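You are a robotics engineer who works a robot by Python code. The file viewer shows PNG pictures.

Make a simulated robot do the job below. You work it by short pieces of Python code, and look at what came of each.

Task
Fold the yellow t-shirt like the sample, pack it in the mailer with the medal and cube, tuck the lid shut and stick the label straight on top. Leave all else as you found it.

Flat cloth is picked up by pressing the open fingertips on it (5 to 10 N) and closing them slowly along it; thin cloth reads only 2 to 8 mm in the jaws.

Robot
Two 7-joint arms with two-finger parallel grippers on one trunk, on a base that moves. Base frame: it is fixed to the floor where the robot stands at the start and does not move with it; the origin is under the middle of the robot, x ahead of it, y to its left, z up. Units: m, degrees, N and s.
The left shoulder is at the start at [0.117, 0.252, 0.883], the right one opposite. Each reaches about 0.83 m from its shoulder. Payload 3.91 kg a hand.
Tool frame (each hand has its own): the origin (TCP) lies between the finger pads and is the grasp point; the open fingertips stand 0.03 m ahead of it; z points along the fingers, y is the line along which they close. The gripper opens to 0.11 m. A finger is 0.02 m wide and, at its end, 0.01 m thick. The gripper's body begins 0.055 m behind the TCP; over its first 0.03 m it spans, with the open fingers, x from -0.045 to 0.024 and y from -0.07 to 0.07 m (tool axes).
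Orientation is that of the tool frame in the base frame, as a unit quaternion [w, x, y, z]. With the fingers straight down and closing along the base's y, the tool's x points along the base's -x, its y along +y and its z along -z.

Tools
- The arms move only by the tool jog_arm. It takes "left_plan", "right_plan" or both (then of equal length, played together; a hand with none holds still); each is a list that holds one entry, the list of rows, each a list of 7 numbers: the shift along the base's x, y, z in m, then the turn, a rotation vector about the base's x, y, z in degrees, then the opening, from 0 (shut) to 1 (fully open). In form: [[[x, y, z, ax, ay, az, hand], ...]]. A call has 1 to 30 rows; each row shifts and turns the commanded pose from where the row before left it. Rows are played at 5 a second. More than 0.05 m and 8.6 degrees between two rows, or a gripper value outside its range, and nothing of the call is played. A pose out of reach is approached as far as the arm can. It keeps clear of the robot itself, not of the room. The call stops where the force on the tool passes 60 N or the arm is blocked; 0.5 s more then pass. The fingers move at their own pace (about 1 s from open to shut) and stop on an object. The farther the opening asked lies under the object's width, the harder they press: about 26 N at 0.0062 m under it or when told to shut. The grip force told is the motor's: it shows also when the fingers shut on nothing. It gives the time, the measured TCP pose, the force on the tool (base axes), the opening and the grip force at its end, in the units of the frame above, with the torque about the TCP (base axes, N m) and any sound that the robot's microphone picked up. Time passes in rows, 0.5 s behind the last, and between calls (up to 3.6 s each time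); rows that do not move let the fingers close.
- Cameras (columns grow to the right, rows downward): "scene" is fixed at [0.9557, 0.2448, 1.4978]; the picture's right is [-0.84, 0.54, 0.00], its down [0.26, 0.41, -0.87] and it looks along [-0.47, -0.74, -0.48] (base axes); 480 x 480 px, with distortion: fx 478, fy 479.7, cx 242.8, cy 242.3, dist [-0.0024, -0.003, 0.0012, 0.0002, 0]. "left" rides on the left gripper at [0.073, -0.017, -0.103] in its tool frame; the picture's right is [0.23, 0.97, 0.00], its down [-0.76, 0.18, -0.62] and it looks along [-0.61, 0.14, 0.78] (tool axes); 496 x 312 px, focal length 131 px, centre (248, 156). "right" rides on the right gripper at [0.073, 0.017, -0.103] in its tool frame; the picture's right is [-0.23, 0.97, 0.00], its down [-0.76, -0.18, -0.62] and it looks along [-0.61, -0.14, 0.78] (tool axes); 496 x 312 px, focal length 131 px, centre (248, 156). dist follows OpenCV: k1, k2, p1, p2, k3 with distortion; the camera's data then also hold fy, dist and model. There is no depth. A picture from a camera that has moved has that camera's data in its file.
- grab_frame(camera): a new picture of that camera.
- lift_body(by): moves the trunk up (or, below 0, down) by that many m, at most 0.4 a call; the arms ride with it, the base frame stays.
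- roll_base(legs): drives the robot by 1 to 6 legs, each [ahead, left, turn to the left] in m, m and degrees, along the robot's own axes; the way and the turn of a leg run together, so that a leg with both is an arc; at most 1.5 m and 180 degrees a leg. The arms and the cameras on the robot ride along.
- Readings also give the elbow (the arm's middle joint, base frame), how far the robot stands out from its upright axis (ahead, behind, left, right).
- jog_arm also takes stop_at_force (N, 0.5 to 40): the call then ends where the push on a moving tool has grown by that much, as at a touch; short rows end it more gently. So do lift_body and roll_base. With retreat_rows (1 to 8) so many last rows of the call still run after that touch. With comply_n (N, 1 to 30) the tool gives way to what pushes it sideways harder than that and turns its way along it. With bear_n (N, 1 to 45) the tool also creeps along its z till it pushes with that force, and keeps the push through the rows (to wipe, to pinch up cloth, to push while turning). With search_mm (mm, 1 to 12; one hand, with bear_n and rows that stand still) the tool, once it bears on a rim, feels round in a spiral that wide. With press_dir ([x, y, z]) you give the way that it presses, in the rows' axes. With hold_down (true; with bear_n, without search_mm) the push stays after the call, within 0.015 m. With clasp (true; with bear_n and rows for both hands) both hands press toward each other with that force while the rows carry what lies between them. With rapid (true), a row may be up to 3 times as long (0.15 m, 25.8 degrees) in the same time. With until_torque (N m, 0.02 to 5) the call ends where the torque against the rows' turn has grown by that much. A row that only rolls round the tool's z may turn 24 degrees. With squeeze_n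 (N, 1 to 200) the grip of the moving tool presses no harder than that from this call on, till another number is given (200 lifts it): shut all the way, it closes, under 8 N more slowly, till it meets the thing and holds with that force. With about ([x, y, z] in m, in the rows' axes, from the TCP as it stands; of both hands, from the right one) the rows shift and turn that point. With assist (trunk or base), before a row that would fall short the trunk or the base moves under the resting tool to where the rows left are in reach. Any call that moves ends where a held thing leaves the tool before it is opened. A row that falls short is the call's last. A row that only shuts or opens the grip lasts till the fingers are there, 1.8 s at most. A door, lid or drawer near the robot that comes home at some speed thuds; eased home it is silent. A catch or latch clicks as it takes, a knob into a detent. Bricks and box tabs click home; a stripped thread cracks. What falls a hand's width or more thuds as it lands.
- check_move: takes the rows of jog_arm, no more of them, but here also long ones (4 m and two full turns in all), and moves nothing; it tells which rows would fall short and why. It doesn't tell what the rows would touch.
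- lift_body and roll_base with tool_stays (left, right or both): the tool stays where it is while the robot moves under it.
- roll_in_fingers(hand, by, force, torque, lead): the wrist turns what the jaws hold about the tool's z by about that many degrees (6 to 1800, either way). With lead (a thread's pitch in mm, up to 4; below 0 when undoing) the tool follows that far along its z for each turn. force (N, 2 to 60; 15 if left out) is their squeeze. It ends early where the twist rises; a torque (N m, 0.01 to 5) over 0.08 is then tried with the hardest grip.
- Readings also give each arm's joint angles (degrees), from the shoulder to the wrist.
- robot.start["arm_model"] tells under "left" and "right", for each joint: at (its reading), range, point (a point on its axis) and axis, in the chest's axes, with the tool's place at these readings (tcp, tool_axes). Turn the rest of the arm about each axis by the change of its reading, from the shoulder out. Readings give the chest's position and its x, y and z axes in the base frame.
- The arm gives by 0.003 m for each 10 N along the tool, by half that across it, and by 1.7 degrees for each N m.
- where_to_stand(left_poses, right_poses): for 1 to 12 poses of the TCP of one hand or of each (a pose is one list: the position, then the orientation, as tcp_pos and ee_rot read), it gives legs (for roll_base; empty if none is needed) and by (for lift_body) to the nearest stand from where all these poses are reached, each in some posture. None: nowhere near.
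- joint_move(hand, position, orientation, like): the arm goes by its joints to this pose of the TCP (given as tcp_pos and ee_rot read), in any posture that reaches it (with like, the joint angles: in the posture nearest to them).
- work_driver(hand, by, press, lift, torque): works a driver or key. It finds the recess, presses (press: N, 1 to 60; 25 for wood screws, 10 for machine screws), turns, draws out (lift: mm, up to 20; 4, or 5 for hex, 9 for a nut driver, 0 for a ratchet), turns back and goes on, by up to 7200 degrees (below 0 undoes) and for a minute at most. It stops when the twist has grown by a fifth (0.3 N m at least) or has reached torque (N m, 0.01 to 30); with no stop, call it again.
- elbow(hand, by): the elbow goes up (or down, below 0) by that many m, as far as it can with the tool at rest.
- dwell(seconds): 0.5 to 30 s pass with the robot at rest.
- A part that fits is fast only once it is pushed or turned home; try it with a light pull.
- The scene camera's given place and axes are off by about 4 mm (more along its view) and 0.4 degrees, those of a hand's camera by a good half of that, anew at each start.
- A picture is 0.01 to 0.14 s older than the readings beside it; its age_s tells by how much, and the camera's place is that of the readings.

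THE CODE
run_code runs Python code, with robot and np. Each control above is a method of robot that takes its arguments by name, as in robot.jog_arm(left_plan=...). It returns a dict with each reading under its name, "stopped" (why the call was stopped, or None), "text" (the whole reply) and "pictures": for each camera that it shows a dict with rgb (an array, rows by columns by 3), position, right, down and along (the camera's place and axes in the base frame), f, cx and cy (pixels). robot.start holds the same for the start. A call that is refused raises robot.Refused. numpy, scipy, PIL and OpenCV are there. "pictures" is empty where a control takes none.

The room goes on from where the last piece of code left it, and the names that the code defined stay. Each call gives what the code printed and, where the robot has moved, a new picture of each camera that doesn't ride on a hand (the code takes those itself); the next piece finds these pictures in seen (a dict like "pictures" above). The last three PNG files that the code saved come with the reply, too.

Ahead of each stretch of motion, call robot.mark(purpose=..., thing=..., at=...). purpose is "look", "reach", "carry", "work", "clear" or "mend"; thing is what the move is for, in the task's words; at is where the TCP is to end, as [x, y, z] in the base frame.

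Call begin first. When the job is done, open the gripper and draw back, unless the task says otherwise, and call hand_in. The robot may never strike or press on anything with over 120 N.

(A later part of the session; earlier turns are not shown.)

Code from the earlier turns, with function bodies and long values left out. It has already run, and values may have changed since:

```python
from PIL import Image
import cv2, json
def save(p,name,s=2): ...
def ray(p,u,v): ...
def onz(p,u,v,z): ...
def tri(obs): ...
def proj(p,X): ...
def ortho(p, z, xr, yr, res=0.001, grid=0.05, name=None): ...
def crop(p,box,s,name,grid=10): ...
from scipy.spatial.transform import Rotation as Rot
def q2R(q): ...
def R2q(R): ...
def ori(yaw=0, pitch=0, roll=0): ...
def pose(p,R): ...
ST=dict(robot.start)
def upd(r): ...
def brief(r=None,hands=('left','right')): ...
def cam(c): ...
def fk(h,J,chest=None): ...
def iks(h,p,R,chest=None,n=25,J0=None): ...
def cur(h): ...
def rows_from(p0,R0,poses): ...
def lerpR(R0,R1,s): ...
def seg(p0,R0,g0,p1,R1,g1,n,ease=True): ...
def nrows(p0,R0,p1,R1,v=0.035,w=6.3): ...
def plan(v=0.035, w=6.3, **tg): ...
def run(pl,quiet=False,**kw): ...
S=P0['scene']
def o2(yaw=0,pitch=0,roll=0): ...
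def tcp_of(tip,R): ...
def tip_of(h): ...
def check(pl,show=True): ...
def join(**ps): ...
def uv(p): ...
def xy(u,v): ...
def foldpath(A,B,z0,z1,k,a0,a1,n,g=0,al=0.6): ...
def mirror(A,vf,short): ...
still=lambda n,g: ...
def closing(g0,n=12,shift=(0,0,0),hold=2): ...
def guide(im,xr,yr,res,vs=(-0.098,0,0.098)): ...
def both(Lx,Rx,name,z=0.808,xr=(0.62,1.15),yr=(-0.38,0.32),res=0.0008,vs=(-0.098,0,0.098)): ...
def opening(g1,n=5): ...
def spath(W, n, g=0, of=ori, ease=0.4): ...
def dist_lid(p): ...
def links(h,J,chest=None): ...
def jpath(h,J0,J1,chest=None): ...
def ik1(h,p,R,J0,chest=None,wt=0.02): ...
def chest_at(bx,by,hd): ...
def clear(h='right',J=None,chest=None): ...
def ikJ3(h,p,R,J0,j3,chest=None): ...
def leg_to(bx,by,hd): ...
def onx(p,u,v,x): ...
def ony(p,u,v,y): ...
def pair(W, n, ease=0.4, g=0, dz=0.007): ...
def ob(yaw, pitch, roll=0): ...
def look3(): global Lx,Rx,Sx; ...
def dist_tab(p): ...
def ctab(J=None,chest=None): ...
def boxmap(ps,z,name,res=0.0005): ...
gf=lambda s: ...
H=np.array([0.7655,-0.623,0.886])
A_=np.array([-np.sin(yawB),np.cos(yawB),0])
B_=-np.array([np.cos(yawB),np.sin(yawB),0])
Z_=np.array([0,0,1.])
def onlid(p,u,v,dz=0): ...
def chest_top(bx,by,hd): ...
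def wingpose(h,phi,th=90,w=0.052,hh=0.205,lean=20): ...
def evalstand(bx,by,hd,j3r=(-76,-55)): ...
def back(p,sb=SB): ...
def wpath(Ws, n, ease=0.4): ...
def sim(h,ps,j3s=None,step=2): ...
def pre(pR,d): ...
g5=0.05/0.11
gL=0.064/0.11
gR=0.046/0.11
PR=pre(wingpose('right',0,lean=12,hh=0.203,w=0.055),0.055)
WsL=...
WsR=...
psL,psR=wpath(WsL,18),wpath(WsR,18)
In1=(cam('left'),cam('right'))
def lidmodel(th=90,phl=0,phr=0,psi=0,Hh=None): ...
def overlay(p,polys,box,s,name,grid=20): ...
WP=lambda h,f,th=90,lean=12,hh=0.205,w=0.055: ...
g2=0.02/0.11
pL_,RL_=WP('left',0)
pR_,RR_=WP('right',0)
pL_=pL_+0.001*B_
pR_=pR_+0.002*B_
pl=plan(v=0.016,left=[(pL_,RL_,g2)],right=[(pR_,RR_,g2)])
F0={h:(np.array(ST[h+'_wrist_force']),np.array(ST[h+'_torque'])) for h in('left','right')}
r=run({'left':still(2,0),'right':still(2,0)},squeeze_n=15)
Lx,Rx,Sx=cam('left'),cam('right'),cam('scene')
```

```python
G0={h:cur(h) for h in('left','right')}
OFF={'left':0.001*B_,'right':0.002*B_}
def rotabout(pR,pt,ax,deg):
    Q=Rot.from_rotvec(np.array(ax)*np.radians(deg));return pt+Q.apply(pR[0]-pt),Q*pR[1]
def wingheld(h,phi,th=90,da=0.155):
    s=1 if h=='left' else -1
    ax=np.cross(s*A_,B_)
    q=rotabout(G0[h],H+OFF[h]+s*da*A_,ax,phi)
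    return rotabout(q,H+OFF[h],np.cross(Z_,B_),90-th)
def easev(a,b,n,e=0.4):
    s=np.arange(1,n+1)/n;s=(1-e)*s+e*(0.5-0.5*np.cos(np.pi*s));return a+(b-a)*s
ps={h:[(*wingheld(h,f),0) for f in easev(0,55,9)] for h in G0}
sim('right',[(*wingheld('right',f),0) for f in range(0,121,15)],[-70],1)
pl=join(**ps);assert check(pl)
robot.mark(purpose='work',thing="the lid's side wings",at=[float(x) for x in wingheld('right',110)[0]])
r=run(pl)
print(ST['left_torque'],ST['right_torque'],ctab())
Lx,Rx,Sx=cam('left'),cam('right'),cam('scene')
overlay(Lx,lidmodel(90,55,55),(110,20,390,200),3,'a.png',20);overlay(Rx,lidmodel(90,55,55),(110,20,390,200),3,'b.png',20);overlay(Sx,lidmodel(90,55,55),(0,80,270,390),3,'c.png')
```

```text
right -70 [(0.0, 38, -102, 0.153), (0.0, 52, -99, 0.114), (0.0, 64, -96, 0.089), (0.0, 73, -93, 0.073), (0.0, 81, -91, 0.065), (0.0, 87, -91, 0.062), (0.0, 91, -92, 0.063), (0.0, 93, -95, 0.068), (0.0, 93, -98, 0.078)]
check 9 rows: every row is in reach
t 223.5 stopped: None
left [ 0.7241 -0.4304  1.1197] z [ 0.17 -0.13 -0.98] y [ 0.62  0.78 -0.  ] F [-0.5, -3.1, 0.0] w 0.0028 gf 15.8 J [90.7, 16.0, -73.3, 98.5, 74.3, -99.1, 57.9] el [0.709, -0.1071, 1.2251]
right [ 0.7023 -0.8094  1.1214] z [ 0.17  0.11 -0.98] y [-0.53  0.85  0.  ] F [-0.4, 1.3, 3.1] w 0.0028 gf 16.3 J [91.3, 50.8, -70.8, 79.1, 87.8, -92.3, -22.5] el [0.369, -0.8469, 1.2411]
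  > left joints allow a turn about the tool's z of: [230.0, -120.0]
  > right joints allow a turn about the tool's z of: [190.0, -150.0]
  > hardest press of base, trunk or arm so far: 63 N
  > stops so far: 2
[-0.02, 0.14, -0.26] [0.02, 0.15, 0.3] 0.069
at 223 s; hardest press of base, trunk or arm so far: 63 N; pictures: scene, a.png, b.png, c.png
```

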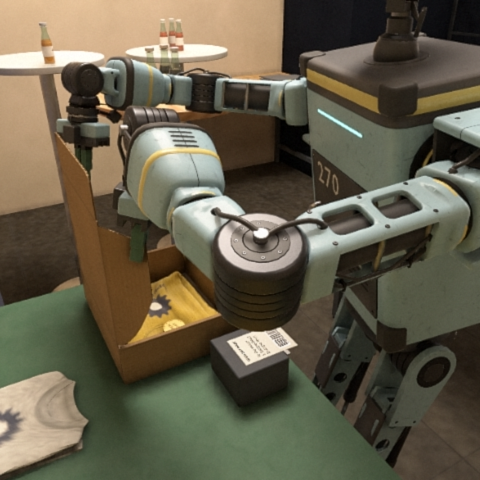

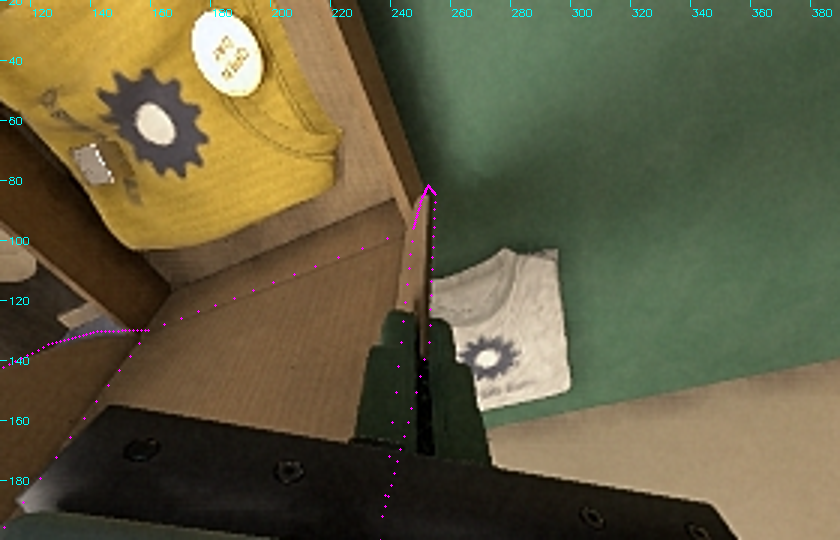

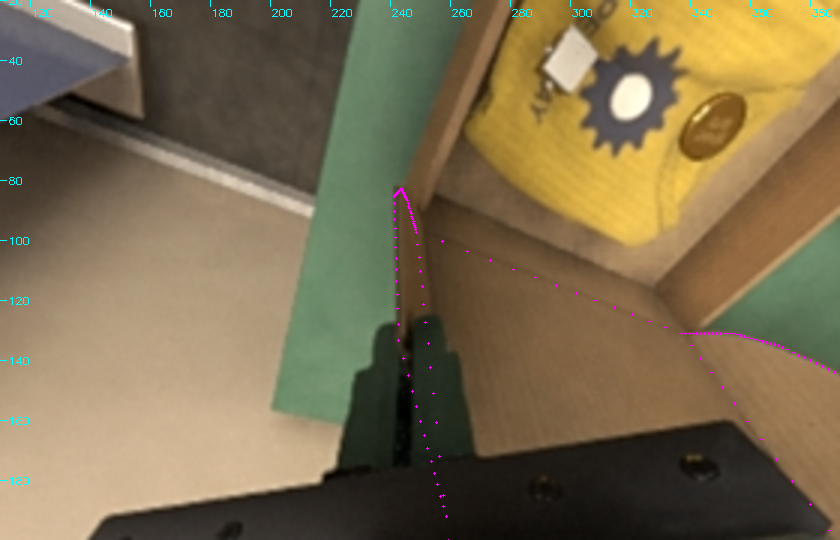

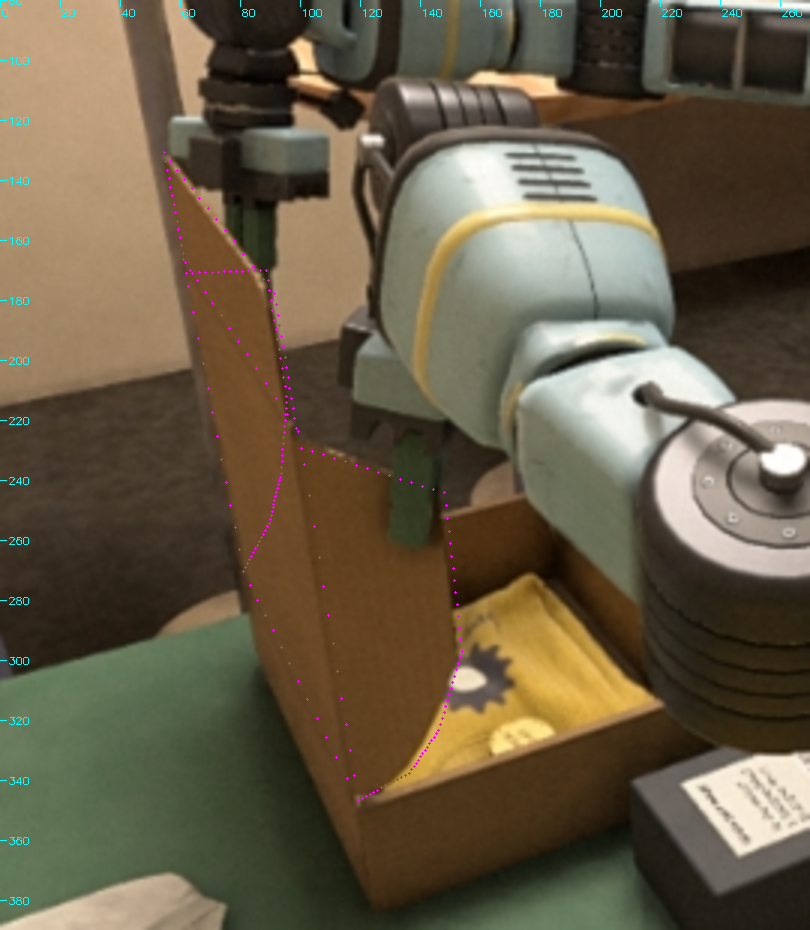

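```python
fs=easev(55,115,10)
ps={h:[(*wingheld(h,f,da=0.155-0.002*min(1,(f-55)/25)),0) for f in fs] for h in G0}
pl=join(**ps);assert check(pl)
r=run(pl)
print(ST['left_torque'],ST['right_torque'],ctab())
W115=(cam('left'),cam('right'),cam('scene'))
overlay(W115[0],lidmodel(90,115,115),(110,20,390,200),3,'a.png',20);overlay(W115[1],lidmodel(90,115,115),(110,20,390,200),3,'b.png',20);overlay(W115[2],lidmodel(90,115,115),(0,80,270,390),3,'c.png')
```

```text
check 10 rows: every row is in reach
t 226.0 stopped: None
left [ 0.7136 -0.4939  1.1195] z [ 0.18  0.07 -0.98] y [-0.37  0.93 -0.01] F [-0.5, -5.2, -0.6] w 0.0037 gf 16.9 J [99.7, -0.3, -84.0, 78.2, 80.3, -101.2, 116.7] el [0.6841, -0.1999, 1.2719]
right [ 0.6992 -0.7461  1.1216] z [ 0.19 -0.09 -0.98] y [0.47 0.88 0.01] F [-0.3, 3.2, 4.6] w 0.0034 gf 16.1 J [91.0, 48.0, -71.9, 94.2, 76.7, -95.8, 53.4] el [0.3831, -0.8391, 1.2379]
  > left joints allow a turn about the tool's z of: [290.0, -60.0]
  > right joints allow a turn about the tool's z of: [120.0, -220.0]
  > hardest press of base, trunk or arm so far: 63 N
  > stops so far: 2
[-0.03, 0.04, -0.17] [0.07, 0.16, 0.3] 0.076
at 226 s; hardest press of base, trunk or arm so far: 63 N; pictures: scene, a.png, b.png, c.png
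```

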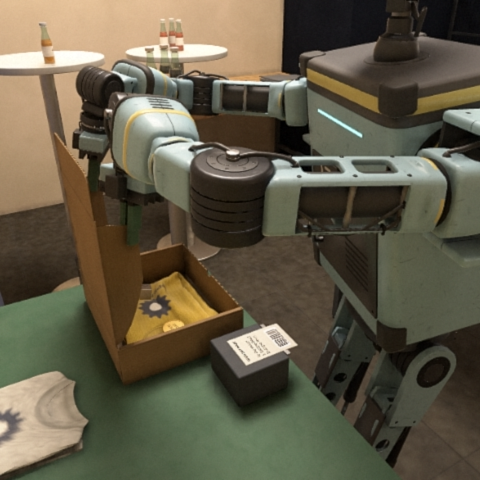

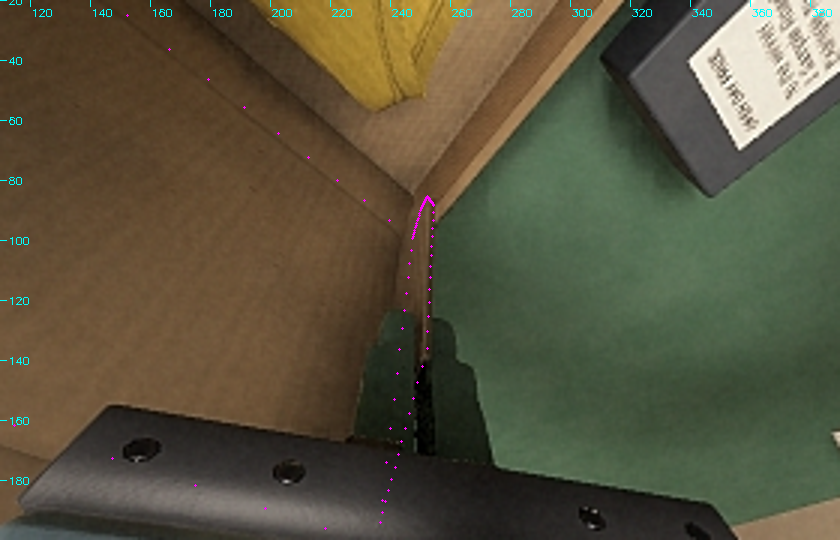

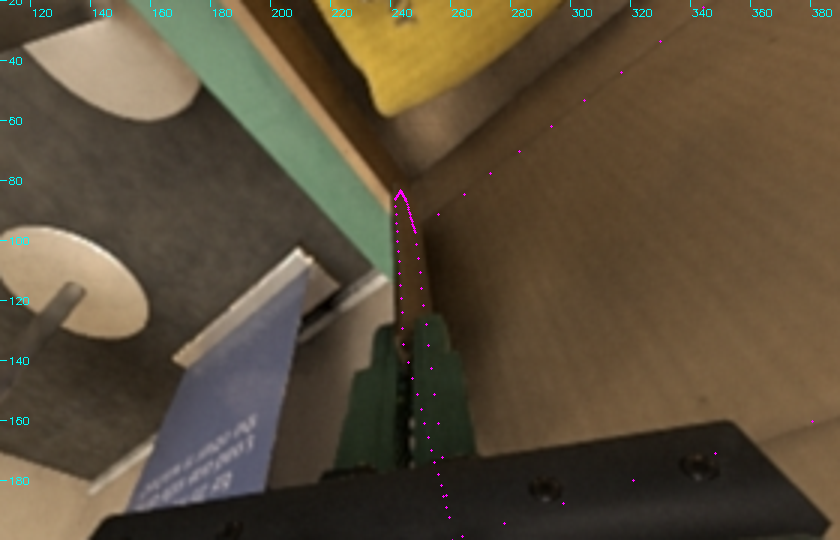

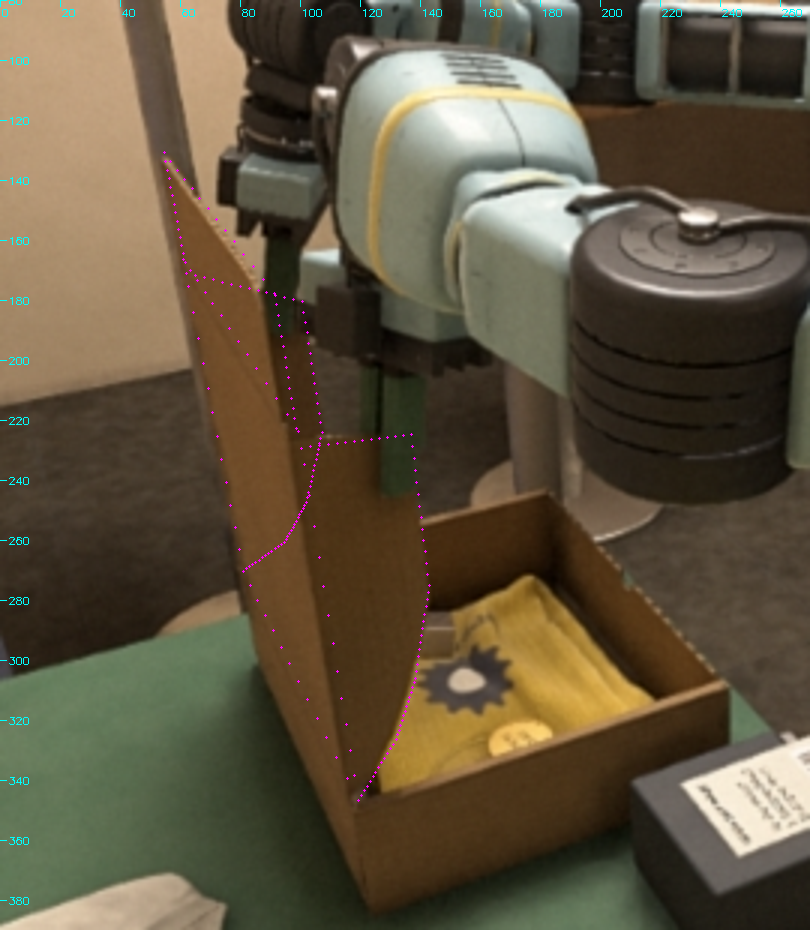

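```python
robot.mark(purpose='clear',thing="the lid's side wings",at=[float(x) for x in cur('right')[0]])
r=run({'left':still(3,g5),'right':still(3,g5)})
print(ST['left_torque'],ST['right_torque'])
Lx,Rx,Sx=cam('left'),cam('right'),cam('scene')
overlay(Lx,lidmodel(90,95,95),(110,20,390,200),3,'a.png',20);overlay(Rx,lidmodel(90,95,95),(110,20,390,200),3,'b.png',20);overlay(Sx,lidmodel(90,95,95),(0,80,270,390),3,'c.png')
```

```text
t 227.9 stopped: None
left [ 0.7151 -0.4929  1.1208] z [ 0.19  0.08 -0.98] y [-0.38  0.92  0.  ] F [1.0, -0.1, -0.9] w 0.0502 gf 0.7 J [99.9, -0.5, -84.1, 77.8, 80.4, -101.7, 117.2] el [0.684, -0.201, 1.2729]
right [ 0.6989 -0.7458  1.1218] z [ 0.19 -0.09 -0.98] y [0.46 0.89 0.01] F [-0.6, -1.3, 0.8] w 0.0508 gf 0.7 J [91.0, 48.0, -71.8, 94.3, 76.9, -95.9, 52.8] el [0.3831, -0.8391, 1.2379]
  > left joints allow a turn about the tool's z of: [290.0, -60.0]
  > right joints allow a turn about the tool's z of: [120.0, -220.0]
  > hardest press of base, trunk or arm so far: 63 N
  > stops so far: 2
[0.26, -0.03, 0.17] [-0.01, 0.07, 0.01]
at 228 s; hardest press of base, trunk or arm so far: 63 N; pictures: scene, a.png, b.png, c.png
```

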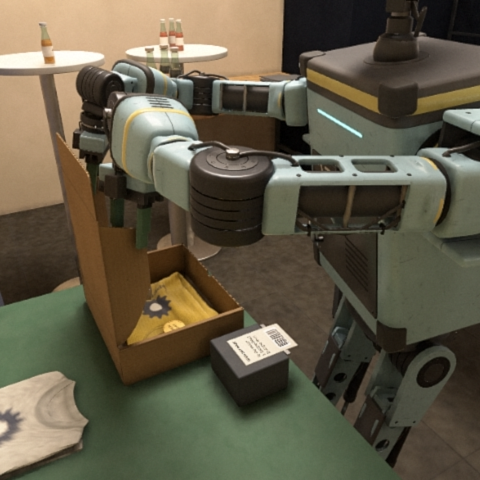

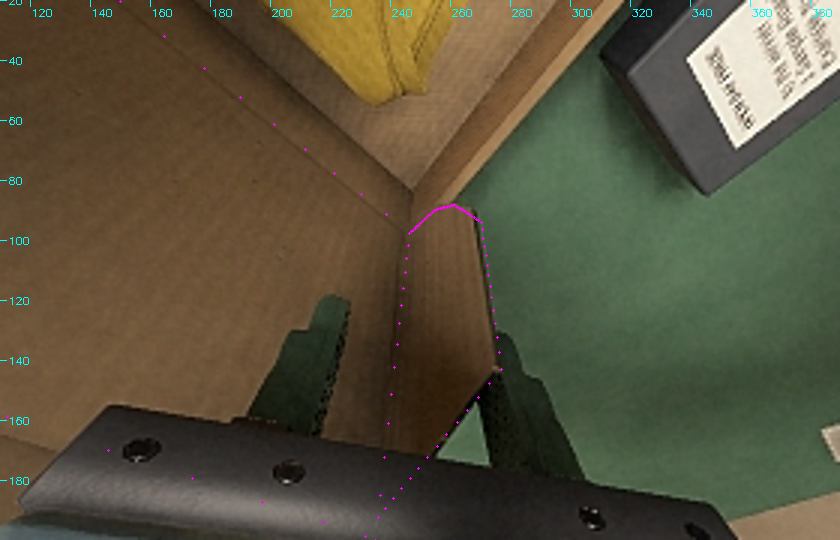

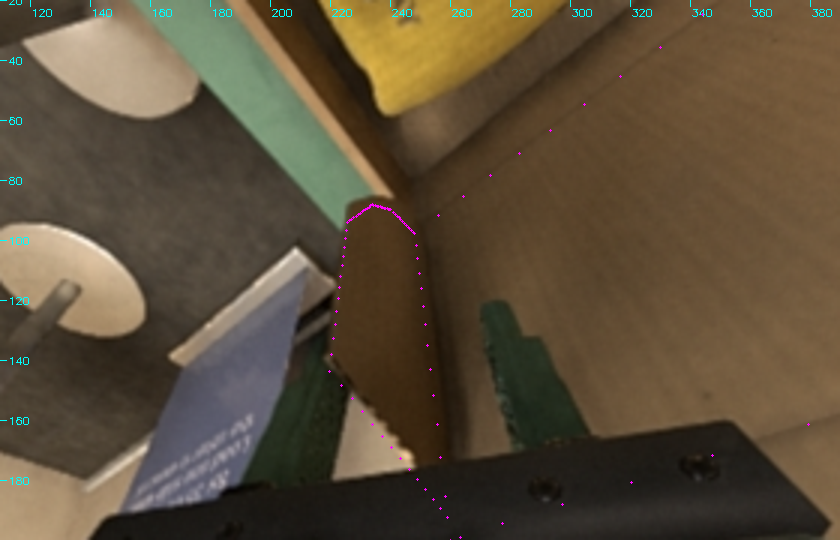

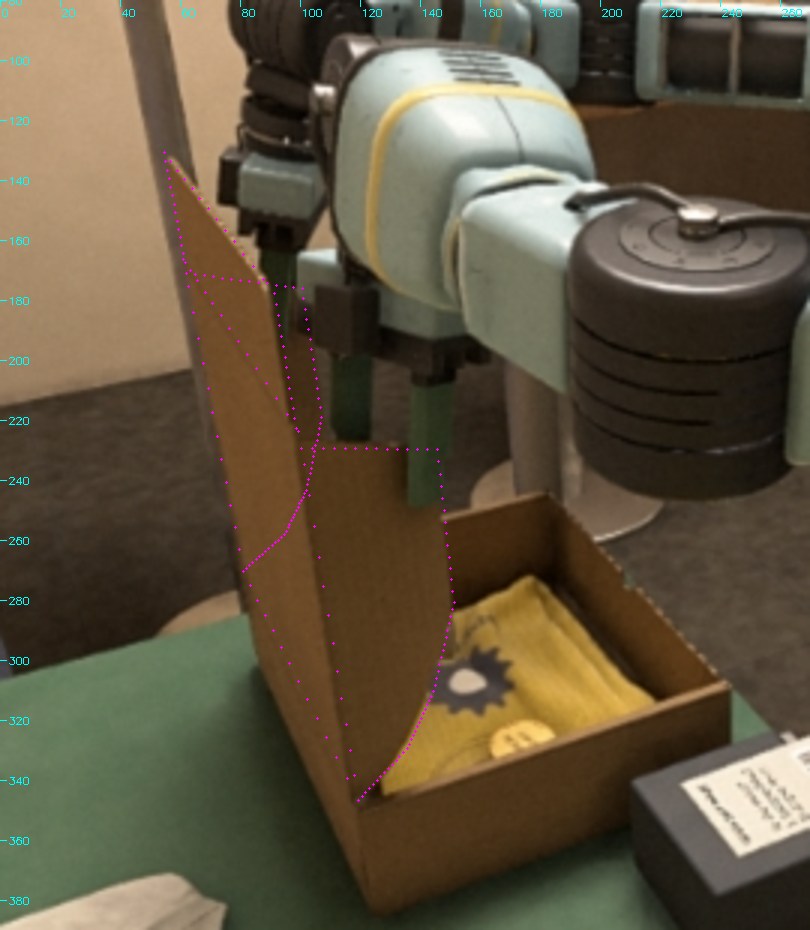

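```python
g9=0.09/0.11
r=run({'left':still(3,g9),'right':still(3,g9)})
print(ST['left_torque'],ST['right_torque'])
Lx,Rx,Sx=cam('left'),cam('right'),cam('scene')
overlay(Lx,lidmodel(90,85,85),(110,20,390,200),3,'a.png',20);overlay(Rx,lidmodel(90,85,85),(110,20,390,200),3,'b.png',20);overlay(Sx,lidmodel(90,85,85),(0,80,270,390),3,'c.png')
```

```text
t 229.2 stopped: None
left [ 0.7148 -0.4931  1.1207] z [ 0.19  0.08 -0.98] y [-0.38  0.92  0.  ] F [-0.3, -0.8, -0.8] w 0.0905 gf 0.1 J [99.9, -0.5, -84.0, 77.8, 80.4, -101.7, 117.3] el [0.684, -0.201, 1.2729]
right [ 0.6997 -0.7448  1.1218] z [ 0.19 -0.09 -0.98] y [0.46 0.89 0.01] F [0.7, -0.4, 0.7] w 0.0896 gf 0.3 J [91.0, 47.9, -71.8, 94.2, 76.8, -95.9, 52.8] el [0.384, -0.8381, 1.2381]
  > left joints allow a turn about the tool's z of: [290.0, -60.0]
  > right joints allow a turn about the tool's z of: [120.0, -220.0]
  > hardest press of base, trunk or arm so far: 63 N
  > stops so far: 2
[0.23, -0.04, 0.21] [-0.01, 0.06, 0.04]
at 229 s; hardest press of base, trunk or arm so far: 63 N; pictures: scene, a.png, b.png, c.png
```

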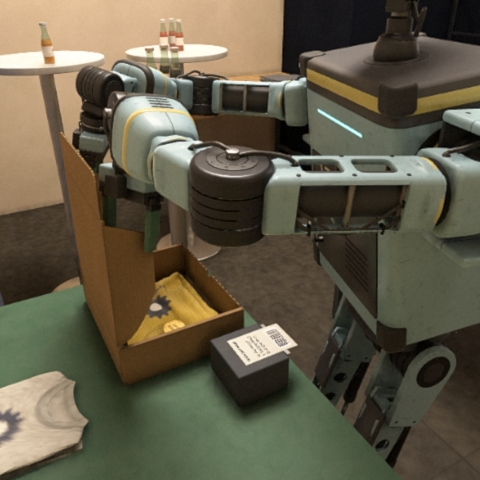

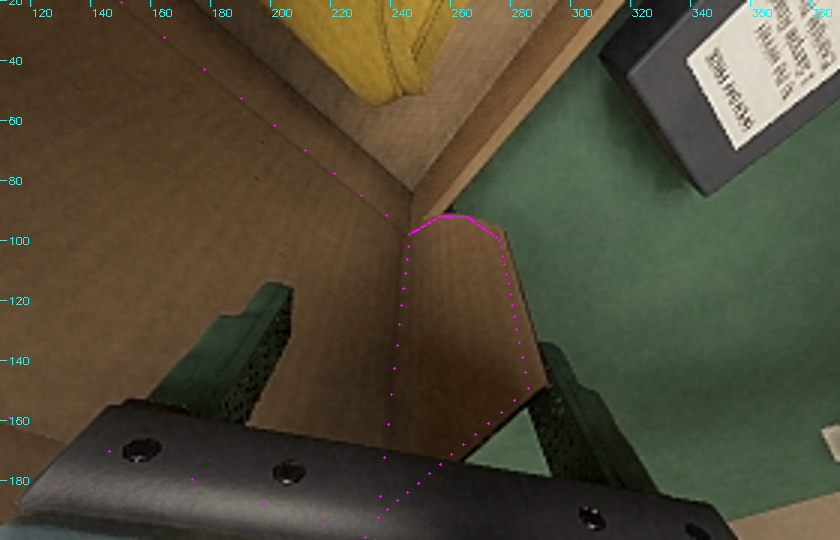

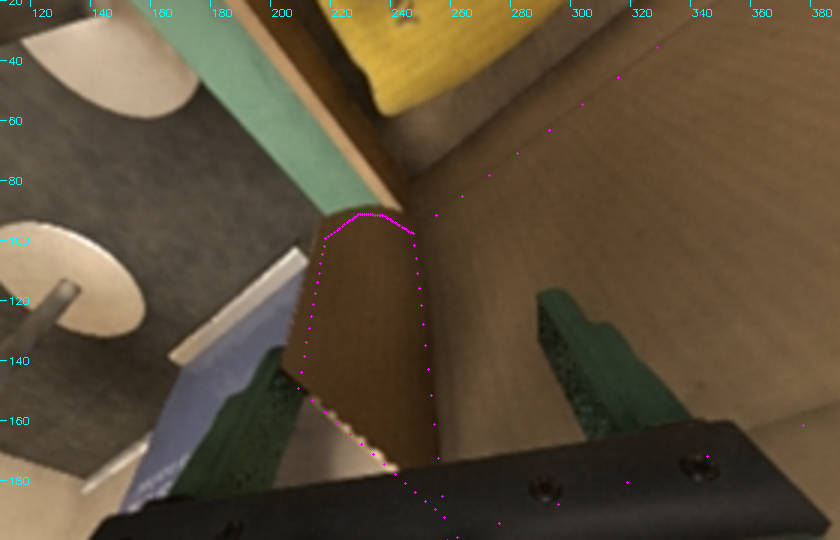

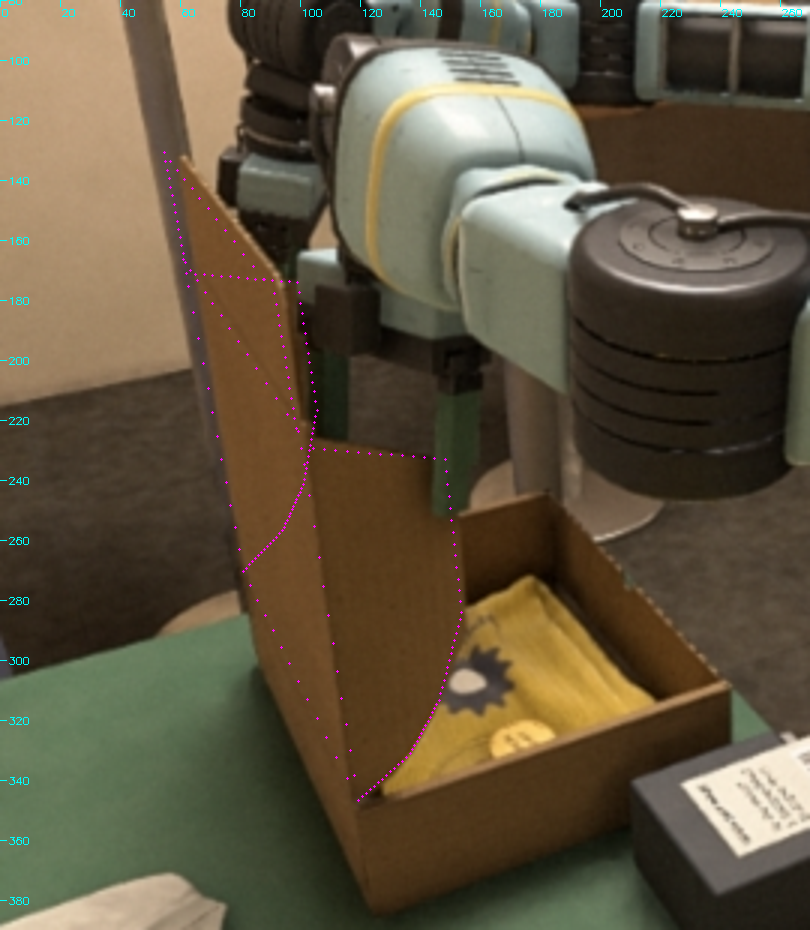

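```python
def sbs(ps,box,s,name,grid=10):
    ims=[]
    for p in ps: crop(p,box,s,'t.png',grid);ims.append(np.array(Image.open('t.png')))
    Image.fromarray(np.concatenate(ims,1)).save(name)
def track(p0,p1,uv,r=9,sr=7):
    a=cv2.resize(cv2.cvtColor(p0['rgb'],cv2.COLOR_RGB2GRAY),None,fx=4,fy=4,interpolation=cv2.INTER_CUBIC);b=cv2.resize(cv2.cvtColor(p1['rgb'],cv2.COLOR_RGB2GRAY),None,fx=4,fy=4,interpolation=cv2.INTER_CUBIC)
    u,v=int(uv[0]*4),int(uv[1]*4);T=a[v-4*r:v+4*r,u-4*r:u+4*r];I=b[v-4*(r+sr):v+4*(r+sr),u-4*(r+sr):u+4*(r+sr)]
    m=cv2.matchTemplate(I,T,cv2.TM_CCOEFF_NORMED);_,mx,_,loc=cv2.minMaxLoc(m);return (np.array(loc)-4*sr)/4,round(mx,2)
for nm,uv,z in(('bl bottom',(126.3,383),0.802),('fl top',(243.7,306),0.886),('fr top',(183,242.5),0.886),('bl top',(121,348),0.886)):
    d,m=track(S,Sx,uv,7);print(nm,d,m,onz(S,*uv,z).round(4),(onz(Sx,*(np.array(uv)+d),z)-onz(S,*uv,z)).round(4))
sbs([S,Sx],(100,230,260,395),4,'a.png')
save(Lx,'b.png',2);save(Rx,'c.png',2)
```

```text
bl bottom [-1.5  2. ] 0.95 [ 0.7751 -0.458   0.802 ] [0.0044 0.0034 0.    ]
fl top [-0.25  1.25] 0.94 [ 0.5066 -0.4484  0.886 ] [0.0028 0.0034 0.    ]
fr top [-0.75  0.5 ] 0.71 [ 0.4902 -0.7689  0.886 ] [0.0029 0.0014 0.    ]
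bl top [ 4.25 -1.75] 0.81 [ 0.7731 -0.4636  0.886 ] [-0.0085 -0.0003  0.    ]
at 229 s; hardest press of base, trunk or arm so far: 63 N; pictures: a.png, b.png, c.png
```

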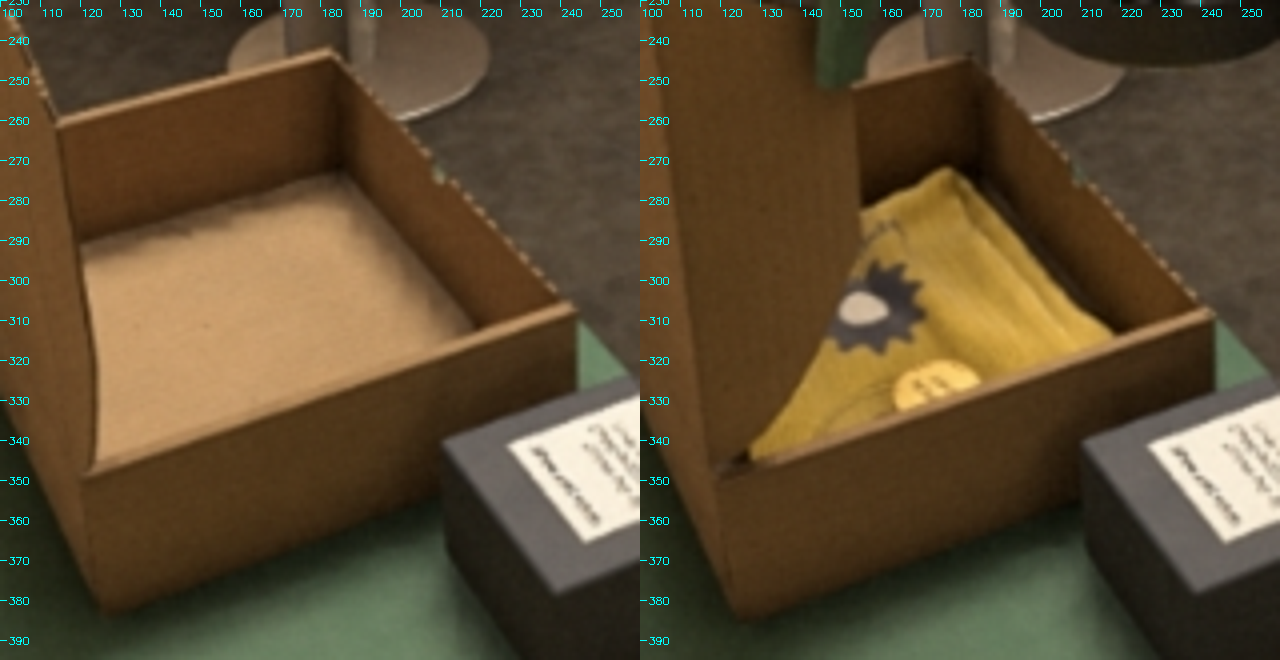

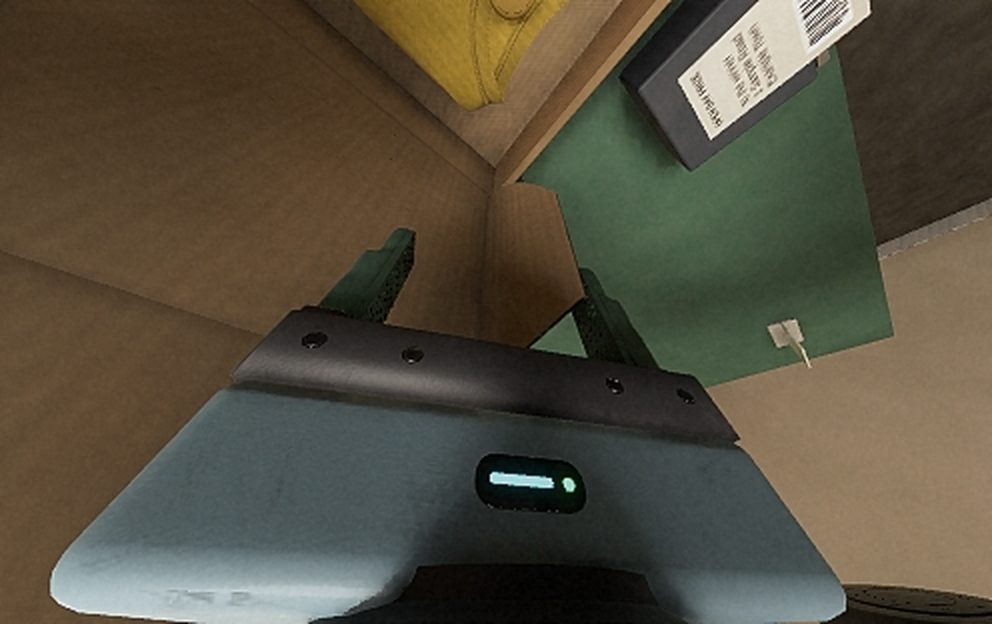

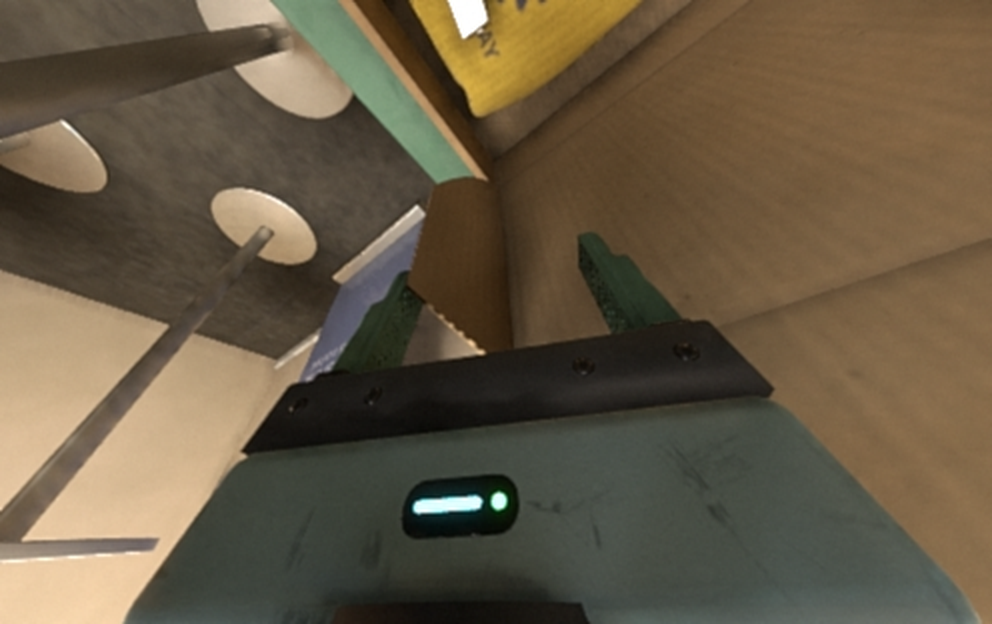

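```python
H0=H.copy();H=H0+np.array([0.003,0.003,0])
def WH(h,phi,th,lean=12,hh=0.205,w=0.055):
    p,R=wingpose(h,phi,th=th,lean=lean,hh=hh,w=w);s=1 if h=='left' else -1
    return p-s*0.002*A_+OFF[h]+(np.array([0,0,-0.003]) if h=='right' else 0),R
for sb in [(0.12,-0.33,-18),(0.12,-0.38,-12),(0.14,-0.40,-15),(0.08,-0.40,-10),(0.16,-0.33,-20)]:
    ch=chest_at(*sb);print(sb)
    for h in('left','right'):
        J=np.array(ST[h+'_joint angles']);o=[]
        for th in(90,75,60,50,40,33):
            p,R=WH(h,98,th)
            J,e=ik1(h,p,R,J,ch);pts=fk(h,J,ch)[2];wr=ch[1].T@(pts[5]-ch[0])
            o.append((th,round(float(e),1),[int(x) for x in J],wr.round(2).tolist())+((ctab(J,ch),) if h=='right' else ()))
        for x in o: print('  ',h,x)
```

```text
(0.12, -0.33, -18)
   left (90, 0.0, [100, 1, -85, 46, 78, -90, 67], [0.58, 0.03, 0.13])
   left (75, 0.0, [98, 10, -89, 80, 63, -89, 92], [0.48, 0.01, 0.07])
   left (60, 0.0, [95, 10, -97, 97, 46, -93, 111], [0.4, -0.02, -0.01])
   left (50, 0.0, [92, 8, -104, 102, 34, -98, 121], [0.36, -0.03, -0.07])
   left (40, 0.0, [88, 3, -112, 102, 22, -103, 129], [0.33, -0.04, -0.14])
   left (33, 0.0, [85, 0, -118, 98, 15, -107, 134], [0.32, -0.04, -0.19])
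   right (90, 0.0, [99, 7, -74, 19, 74, -84, 4], [0.65, -0.24, 0.13], 0.221)
   right (75, 0.0, [87, 36, -71, 77, 66, -76, 32], [0.55, -0.26, 0.08], 0.075)
   right (60, 0.0, [75, 50, -69, 100, 50, -61, 46], [0.47, -0.29, 0.0], 0.048)
   right (50, 0.0, [64, 56, -68, 109, 33, -50, 57], [0.43, -0.3, -0.06], 0.059)
   right (40, 0.0, [49, 58, -63, 111, 10, -41, 70], [0.4, -0.31, -0.13], 0.081)
   right (33, 0.0, [37, 56, -56, 110, -8, -35, 80], [0.39, -0.31, -0.18], 0.11)
(0.12, -0.38, -12)
   left (90, 0.0, [100, 1, -85, 49, 78, -90, 63], [0.57, 0.02, 0.12])
   left (75, 0.0, [98, 11, -89, 83, 63, -88, 88], [0.47, 0.01, 0.07])
   left (60, 0.0, [94, 12, -96, 101, 44, -92, 107], [0.39, -0.01, -0.01])
   left (50, 0.0, [91, 10, -103, 107, 30, -96, 117], [0.35, -0.01, -0.07])
   left (40, 0.0, [87, 7, -111, 107, 17, -102, 125], [0.32, -0.02, -0.14])
   left (33, 0.0, [83, 3, -118, 104, 9, -106, 130], [0.3, -0.02, -0.19])
   right (90, 0.0, [95, 24, -74, 51, 74, -89, 25], [0.61, -0.25, 0.13], 0.113)
   right (75, 0.0, [86, 43, -72, 89, 64, -78, 44], [0.51, -0.27, 0.07], 0.02)
   right (60, 0.0, [75, 55, -72, 111, 45, -65, 59], [0.43, -0.28, -0.01], -0.014)
   right (50, 0.0, [65, 60, -72, 119, 25, -57, 70], [0.39, -0.29, -0.07], -0.008)
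   right (40, 0.0, [52, 62, -71, 121, 0, -51, 84], [0.36, -0.3, -0.14], 0.008)
   right (33, 0.0, [43, 61, -70, 118, -18, -48, 96], [0.35, -0.3, -0.19], 0.024)
(0.14, -0.4, -15)
   left (90, 0.0, [100, 12, -84, 66, 78, -92, 72], [0.54, 0.07, 0.12])
   left (75, 0.0, [97, 19, -88, 94, 63, -91, 94], [0.45, 0.04, 0.07])
   left (60, 0.0, [94, 19, -96, 110, 43, -96, 112], [0.37, 0.03, -0.01])
   left (50, 0.0, [90, 15, -103, 115, 30, -102, 121], [0.32, 0.02, -0.07])
   left (40, 0.0, [86, 11, -113, 115, 17, -108, 129], [0.29, 0.01, -0.14])
   left (33, 0.0, [83, 7, -119, 111, 8, -112, 133], [0.28, 0.0, -0.19])
   right (90, 0.0, [95, 21, -75, 56, 74, -90, 29], [0.6, -0.21, 0.12], 0.094)
   right (75, 0.0, [86, 39, -73, 92, 63, -80, 47], [0.5, -0.23, 0.07], 0.006)
   right (60, 0.0, [75, 51, -73, 113, 43, -68, 61], [0.42, -0.25, -0.01], -0.031)
   right (50, 0.0, [65, 56, -73, 121, 23, -61, 71], [0.38, -0.26, -0.07], -0.025)
   right (40, 0.0, [53, 58, -73, 123, 0, -54, 83], [0.35, -0.26, -0.14], -0.006)
   right (33, 0.0, [44, 58, -72, 120, -19, -50, 94], [0.34, -0.27, -0.19], 0.017)
(0.08, -0.4, -10)
   left (90, 0.0, [101, -8, -85, 24, 78, -86, 47], [0.6, 0.03, 0.13])
   left (75, 0.0, [97, 10, -88, 74, 63, -84, 80], [0.51, 0.02, 0.07])
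   left (60, 0.0, [93, 14, -94, 95, 43, -86, 100], [0.42, 0.01, -0.0])
   left (50, 0.0, [89, 13, -101, 102, 28, -90, 110], [0.38, 0.0, -0.07])
   left (40, 0.0, [85, 11, -108, 104, 14, -95, 119], [0.35, -0.0, -0.13])
   left (33, 0.0, [82, 8, -114, 101, 4, -98, 124], [0.34, -0.01, -0.18])
   right (90, 0.0, [97, 15, -75, 34, 73, -86, 19], [0.64, -0.25, 0.13], 0.147)
   right (75, 0.0, [87, 38, -73, 81, 64, -78, 43], [0.54, -0.26, 0.08], 0.025)
   right (60, 0.0, [76, 51, -72, 105, 44, -66, 59], [0.46, -0.27, -0.0], -0.017)
   right (50, 0.0, [66, 56, -72, 113, 25, -59, 70], [0.41, -0.28, -0.06], -0.015)
   right (40, 0.0, [54, 57, -71, 116, 2, -53, 83], [0.38, -0.28, -0.13], 0.0)
   right (33, 0.0, [46, 57, -70, 114, -16, -50, 94], [0.37, -0.28, -0.18], 0.021)
(0.16, -0.33, -20)
   left (90, 0.0, [100, 8, -85, 64, 78, -93, 79], [0.54, 0.04, 0.12])
   left (75, 0.0, [98, 13, -89, 90, 64, -93, 100], [0.44, 0.01, 0.07])
   left (60, 0.0, [95, 11, -97, 104, 47, -99, 118], [0.37, -0.02, -0.01])
   left (50, 0.0, [92, 7, -105, 108, 36, -104, 127], [0.33, -0.03, -0.07])
   left (40, 0.0, [88, 1, -114, 107, 26, -110, 135], [0.3, -0.04, -0.14])
   left (33, 0.0, [85, -2, -120, 103, 19, -114, 139], [0.29, -0.05, -0.19])
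   right (90, 0.0, [96, 19, -74, 46, 75, -88, 17], [0.62, -0.23, 0.13], 0.153)
   right (75, 0.0, [86, 40, -71, 86, 66, -76, 35], [0.52, -0.26, 0.07], 0.058)
   right (60, 0.0, [74, 53, -70, 107, 50, -61, 49], [0.45, -0.28, -0.0], 0.038)
   right (50, 0.0, [63, 59, -69, 115, 31, -50, 59], [0.41, -0.3, -0.07], 0.052)
   right (40, 0.0, [48, 61, -64, 117, 7, -41, 73], [0.38, -0.31, -0.13], 0.075)
   right (33, 0.0, [35, 60, -58, 115, -12, -35, 84], [0.36, -0.31, -0.18], 0.102)
at 229 s; hardest press of base, trunk or arm so far: 63 N; pictures: none, as the robot has not moved
```

```python
def evalpath(sb,j3=None,ths=(90,82,75,67,60,52,45,38)):
    ch=chest_at(*sb);o={}
    for h in('left','right'):
        J=np.array(ST[h+'_joint angles']);o[h]=[]
        if h=='right' and j3 is not None: J,e=ikJ3(h,*WH(h,98,90),J,j3,ch)
        for th in ths:
            p,R=WH(h,98,th);J,e=ik1(h,p,R,J,ch);pts=fk(h,J,ch)[2];wr=ch[1].T@(pts[5]-ch[0])
            o[h].append((e,J,wr,ctab(J,ch) if h=='right' else 0))
    print(sb,j3,'err',round(max(x[0] for h in o for x in o[h]),1),'J4 first',[int(o[h][0][1][3]) for h in o],'ctab',[x[3] for x in o['right']],'Lwr',o['left'][-1][2].round(2),'JL',o['left'][-1][1].round(),'JR',o['right'][-1][1].round(),'J6R0',int(o['right'][0][1][5]))
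for sb in [(0.16,-0.29,-18),(0.17,-0.27,-18),(0.15,-0.30,-15),(0.18,-0.28,-22),(0.14,-0.32,-18)]:
    for j3 in(None,-48): evalpath(sb,j3)
```

```text
(0.16, -0.29, -18) None err 0.0 J4 first [48, 43] ctab [0.177, 0.114, 0.084, 0.07, 0.07, 0.078, 0.089, 0.103] Lwr [ 0.3  -0.09 -0.15] JL [  90.   -8. -117.   96.   28. -107.  136.] JR [ 43.  67. -61. 114.   3. -33.  78.] J6R0 -87
(0.16, -0.29, -18) -48 err 0.0 J4 first [48, 43] ctab [0.183, 0.129, 0.107, 0.098, 0.1, 0.111, 0.127, 0.152] Lwr [ 0.3  -0.09 -0.15] JL [  90.   -8. -117.   96.   28. -107.  136.] JR [ 16.  52. -22. 114.  21. -38.  41.] J6R0 -96
(0.17, -0.27, -18) None err 0.0 J4 first [43, 45] ctab [0.185, 0.124, 0.097, 0.085, 0.086, 0.092, 0.103, 0.114] Lwr [ 0.3  -0.11 -0.15] JL [  91.  -12. -118.   93.   31. -106.  137.] JR [ 40.  70. -58. 113.   3. -29.  78.] J6R0 -88
(0.17, -0.27, -18) -48 err 0.0 J4 first [43, 45] ctab [0.191, 0.139, 0.118, 0.109, 0.11, 0.118, 0.132, 0.155] Lwr [ 0.3  -0.11 -0.15] JL [  91.  -12. -118.   93.   31. -106.  137.] JR [ 14.  54. -20. 113.  24. -35.  39.] J6R0 -96
(0.15, -0.3, -15) None err 0.0 J4 first [40, 48] ctab [0.16, 0.1, 0.072, 0.057, 0.056, 0.064, 0.074, 0.086] Lwr [ 0.31 -0.09 -0.15] JL [  90.   -8. -117.   96.   27. -104.  134.] JR [ 44.  70. -64. 116.  -2. -35.  85.] J6R0 -88
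(0.15, -0.3, -15) -48 err 0.0 J4 first [40, 48] ctab [0.166, 0.115, 0.092, 0.082, 0.084, 0.095, 0.112, 0.14] Lwr [ 0.31 -0.09 -0.15] JL [  90.   -8. -117.   96.   27. -104.  134.] JR [ 14.  55. -22. 116.  16. -38.  48.] J6R0 -97
(0.18, -0.28, -22) None err 0.0 J4 first [59, 42] ctab [0.19, 0.125, 0.096, 0.083, 0.084, 0.092, 0.104, 0.119] Lwr [ 0.3  -0.09 -0.16] JL [  90.   -8. -117.   98.   31. -111.  140.] JR [ 42.  65. -58. 113.   8. -30.  70.] J6R0 -87
(0.18, -0.28, -22) -48 err 0.0 J4 first [59, 42] ctab [0.196, 0.142, 0.121, 0.113, 0.116, 0.126, 0.14, 0.161] Lwr [ 0.3  -0.09 -0.16] JL [  90.   -8. -117.   98.   31. -111.  140.] JR [ 18.  50. -23. 113.  26. -37.  33.] J6R0 -96
(0.14, -0.32, -18) None err 0.0 J4 first [51, 37] ctab [0.178, 0.104, 0.071, 0.051, 0.048, 0.057, 0.069, 0.085] Lwr [ 0.31 -0.06 -0.15] JL [  89.   -1. -116.  101.   24. -107.  134.] JR [ 46.  62. -63. 114.   3. -38.  77.] J6R0 -87
(0.14, -0.32, -18) -48 err 0.0 J4 first [51, 37] ctab [0.183, 0.12, 0.096, 0.086, 0.089, 0.102, 0.121, 0.147] Lwr [ 0.31 -0.06 -0.15] JL [  89.   -1. -116.  101.   24. -107.  134.] JR [ 21.  47. -27. 114.  16. -42.  43.] J6R0 -94
at 229 s; hardest press of base, trunk or arm so far: 63 N; pictures: none, as the robot has not moved
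```

```python
robot.mark(purpose='work',thing="the mailer's lid",at=[float(x) for x in cur('right')[0]])
r=upd(robot.roll_base(legs=[leg_to(0.165,-0.29,-19)],tool_stays='both'));brief(r)
print(ST['robot x, y, heading'],ST['chest position'],ctab())
Lx,Rx,Sx=cam('left'),cam('right'),cam('scene')
overlay(Lx,lidmodel(88.5,80,80),(110,20,390,200),3,'a.png',20);overlay(Rx,lidmodel(88.5,80,80),(110,20,390,200),3,'b.png',20);overlay(Sx,lidmodel(88.5,80,80),(0,80,270,390),3,'c.png')
```

```text
t 232.5 stopped: None
left [ 0.7167 -0.4941  1.121 ] z [ 0.18  0.08 -0.98] y [-0.37  0.93  0.01] F [-0.4, -0.3, 0.0] w 0.0905 gf 0.1 J [100.8, -10.5, -83.8, 35.8, 75.9, -95.4, 86.1] el [0.5271, -0.2442, 1.278]
right [ 0.701  -0.7466  1.1221] z [ 0.18 -0.1  -0.98] y [0.48 0.88 0.  ] F [0.1, -0.4, 0.8] w 0.0899 gf 0.5 J [96.1, 21.2, -72.9, 46.4, 70.8, -90.6, 32.8] el [0.3619, -0.7239, 1.2568]
  > hardest press of base, trunk or arm so far: 63 N
  > stops so far: 2
[0.1658, -0.2887, -19.1] [0.1518, -0.2868, 1.26] 0.183
at 233 s; hardest press of base, trunk or arm so far: 63 N; pictures: scene, a.png, b.png, c.png
```

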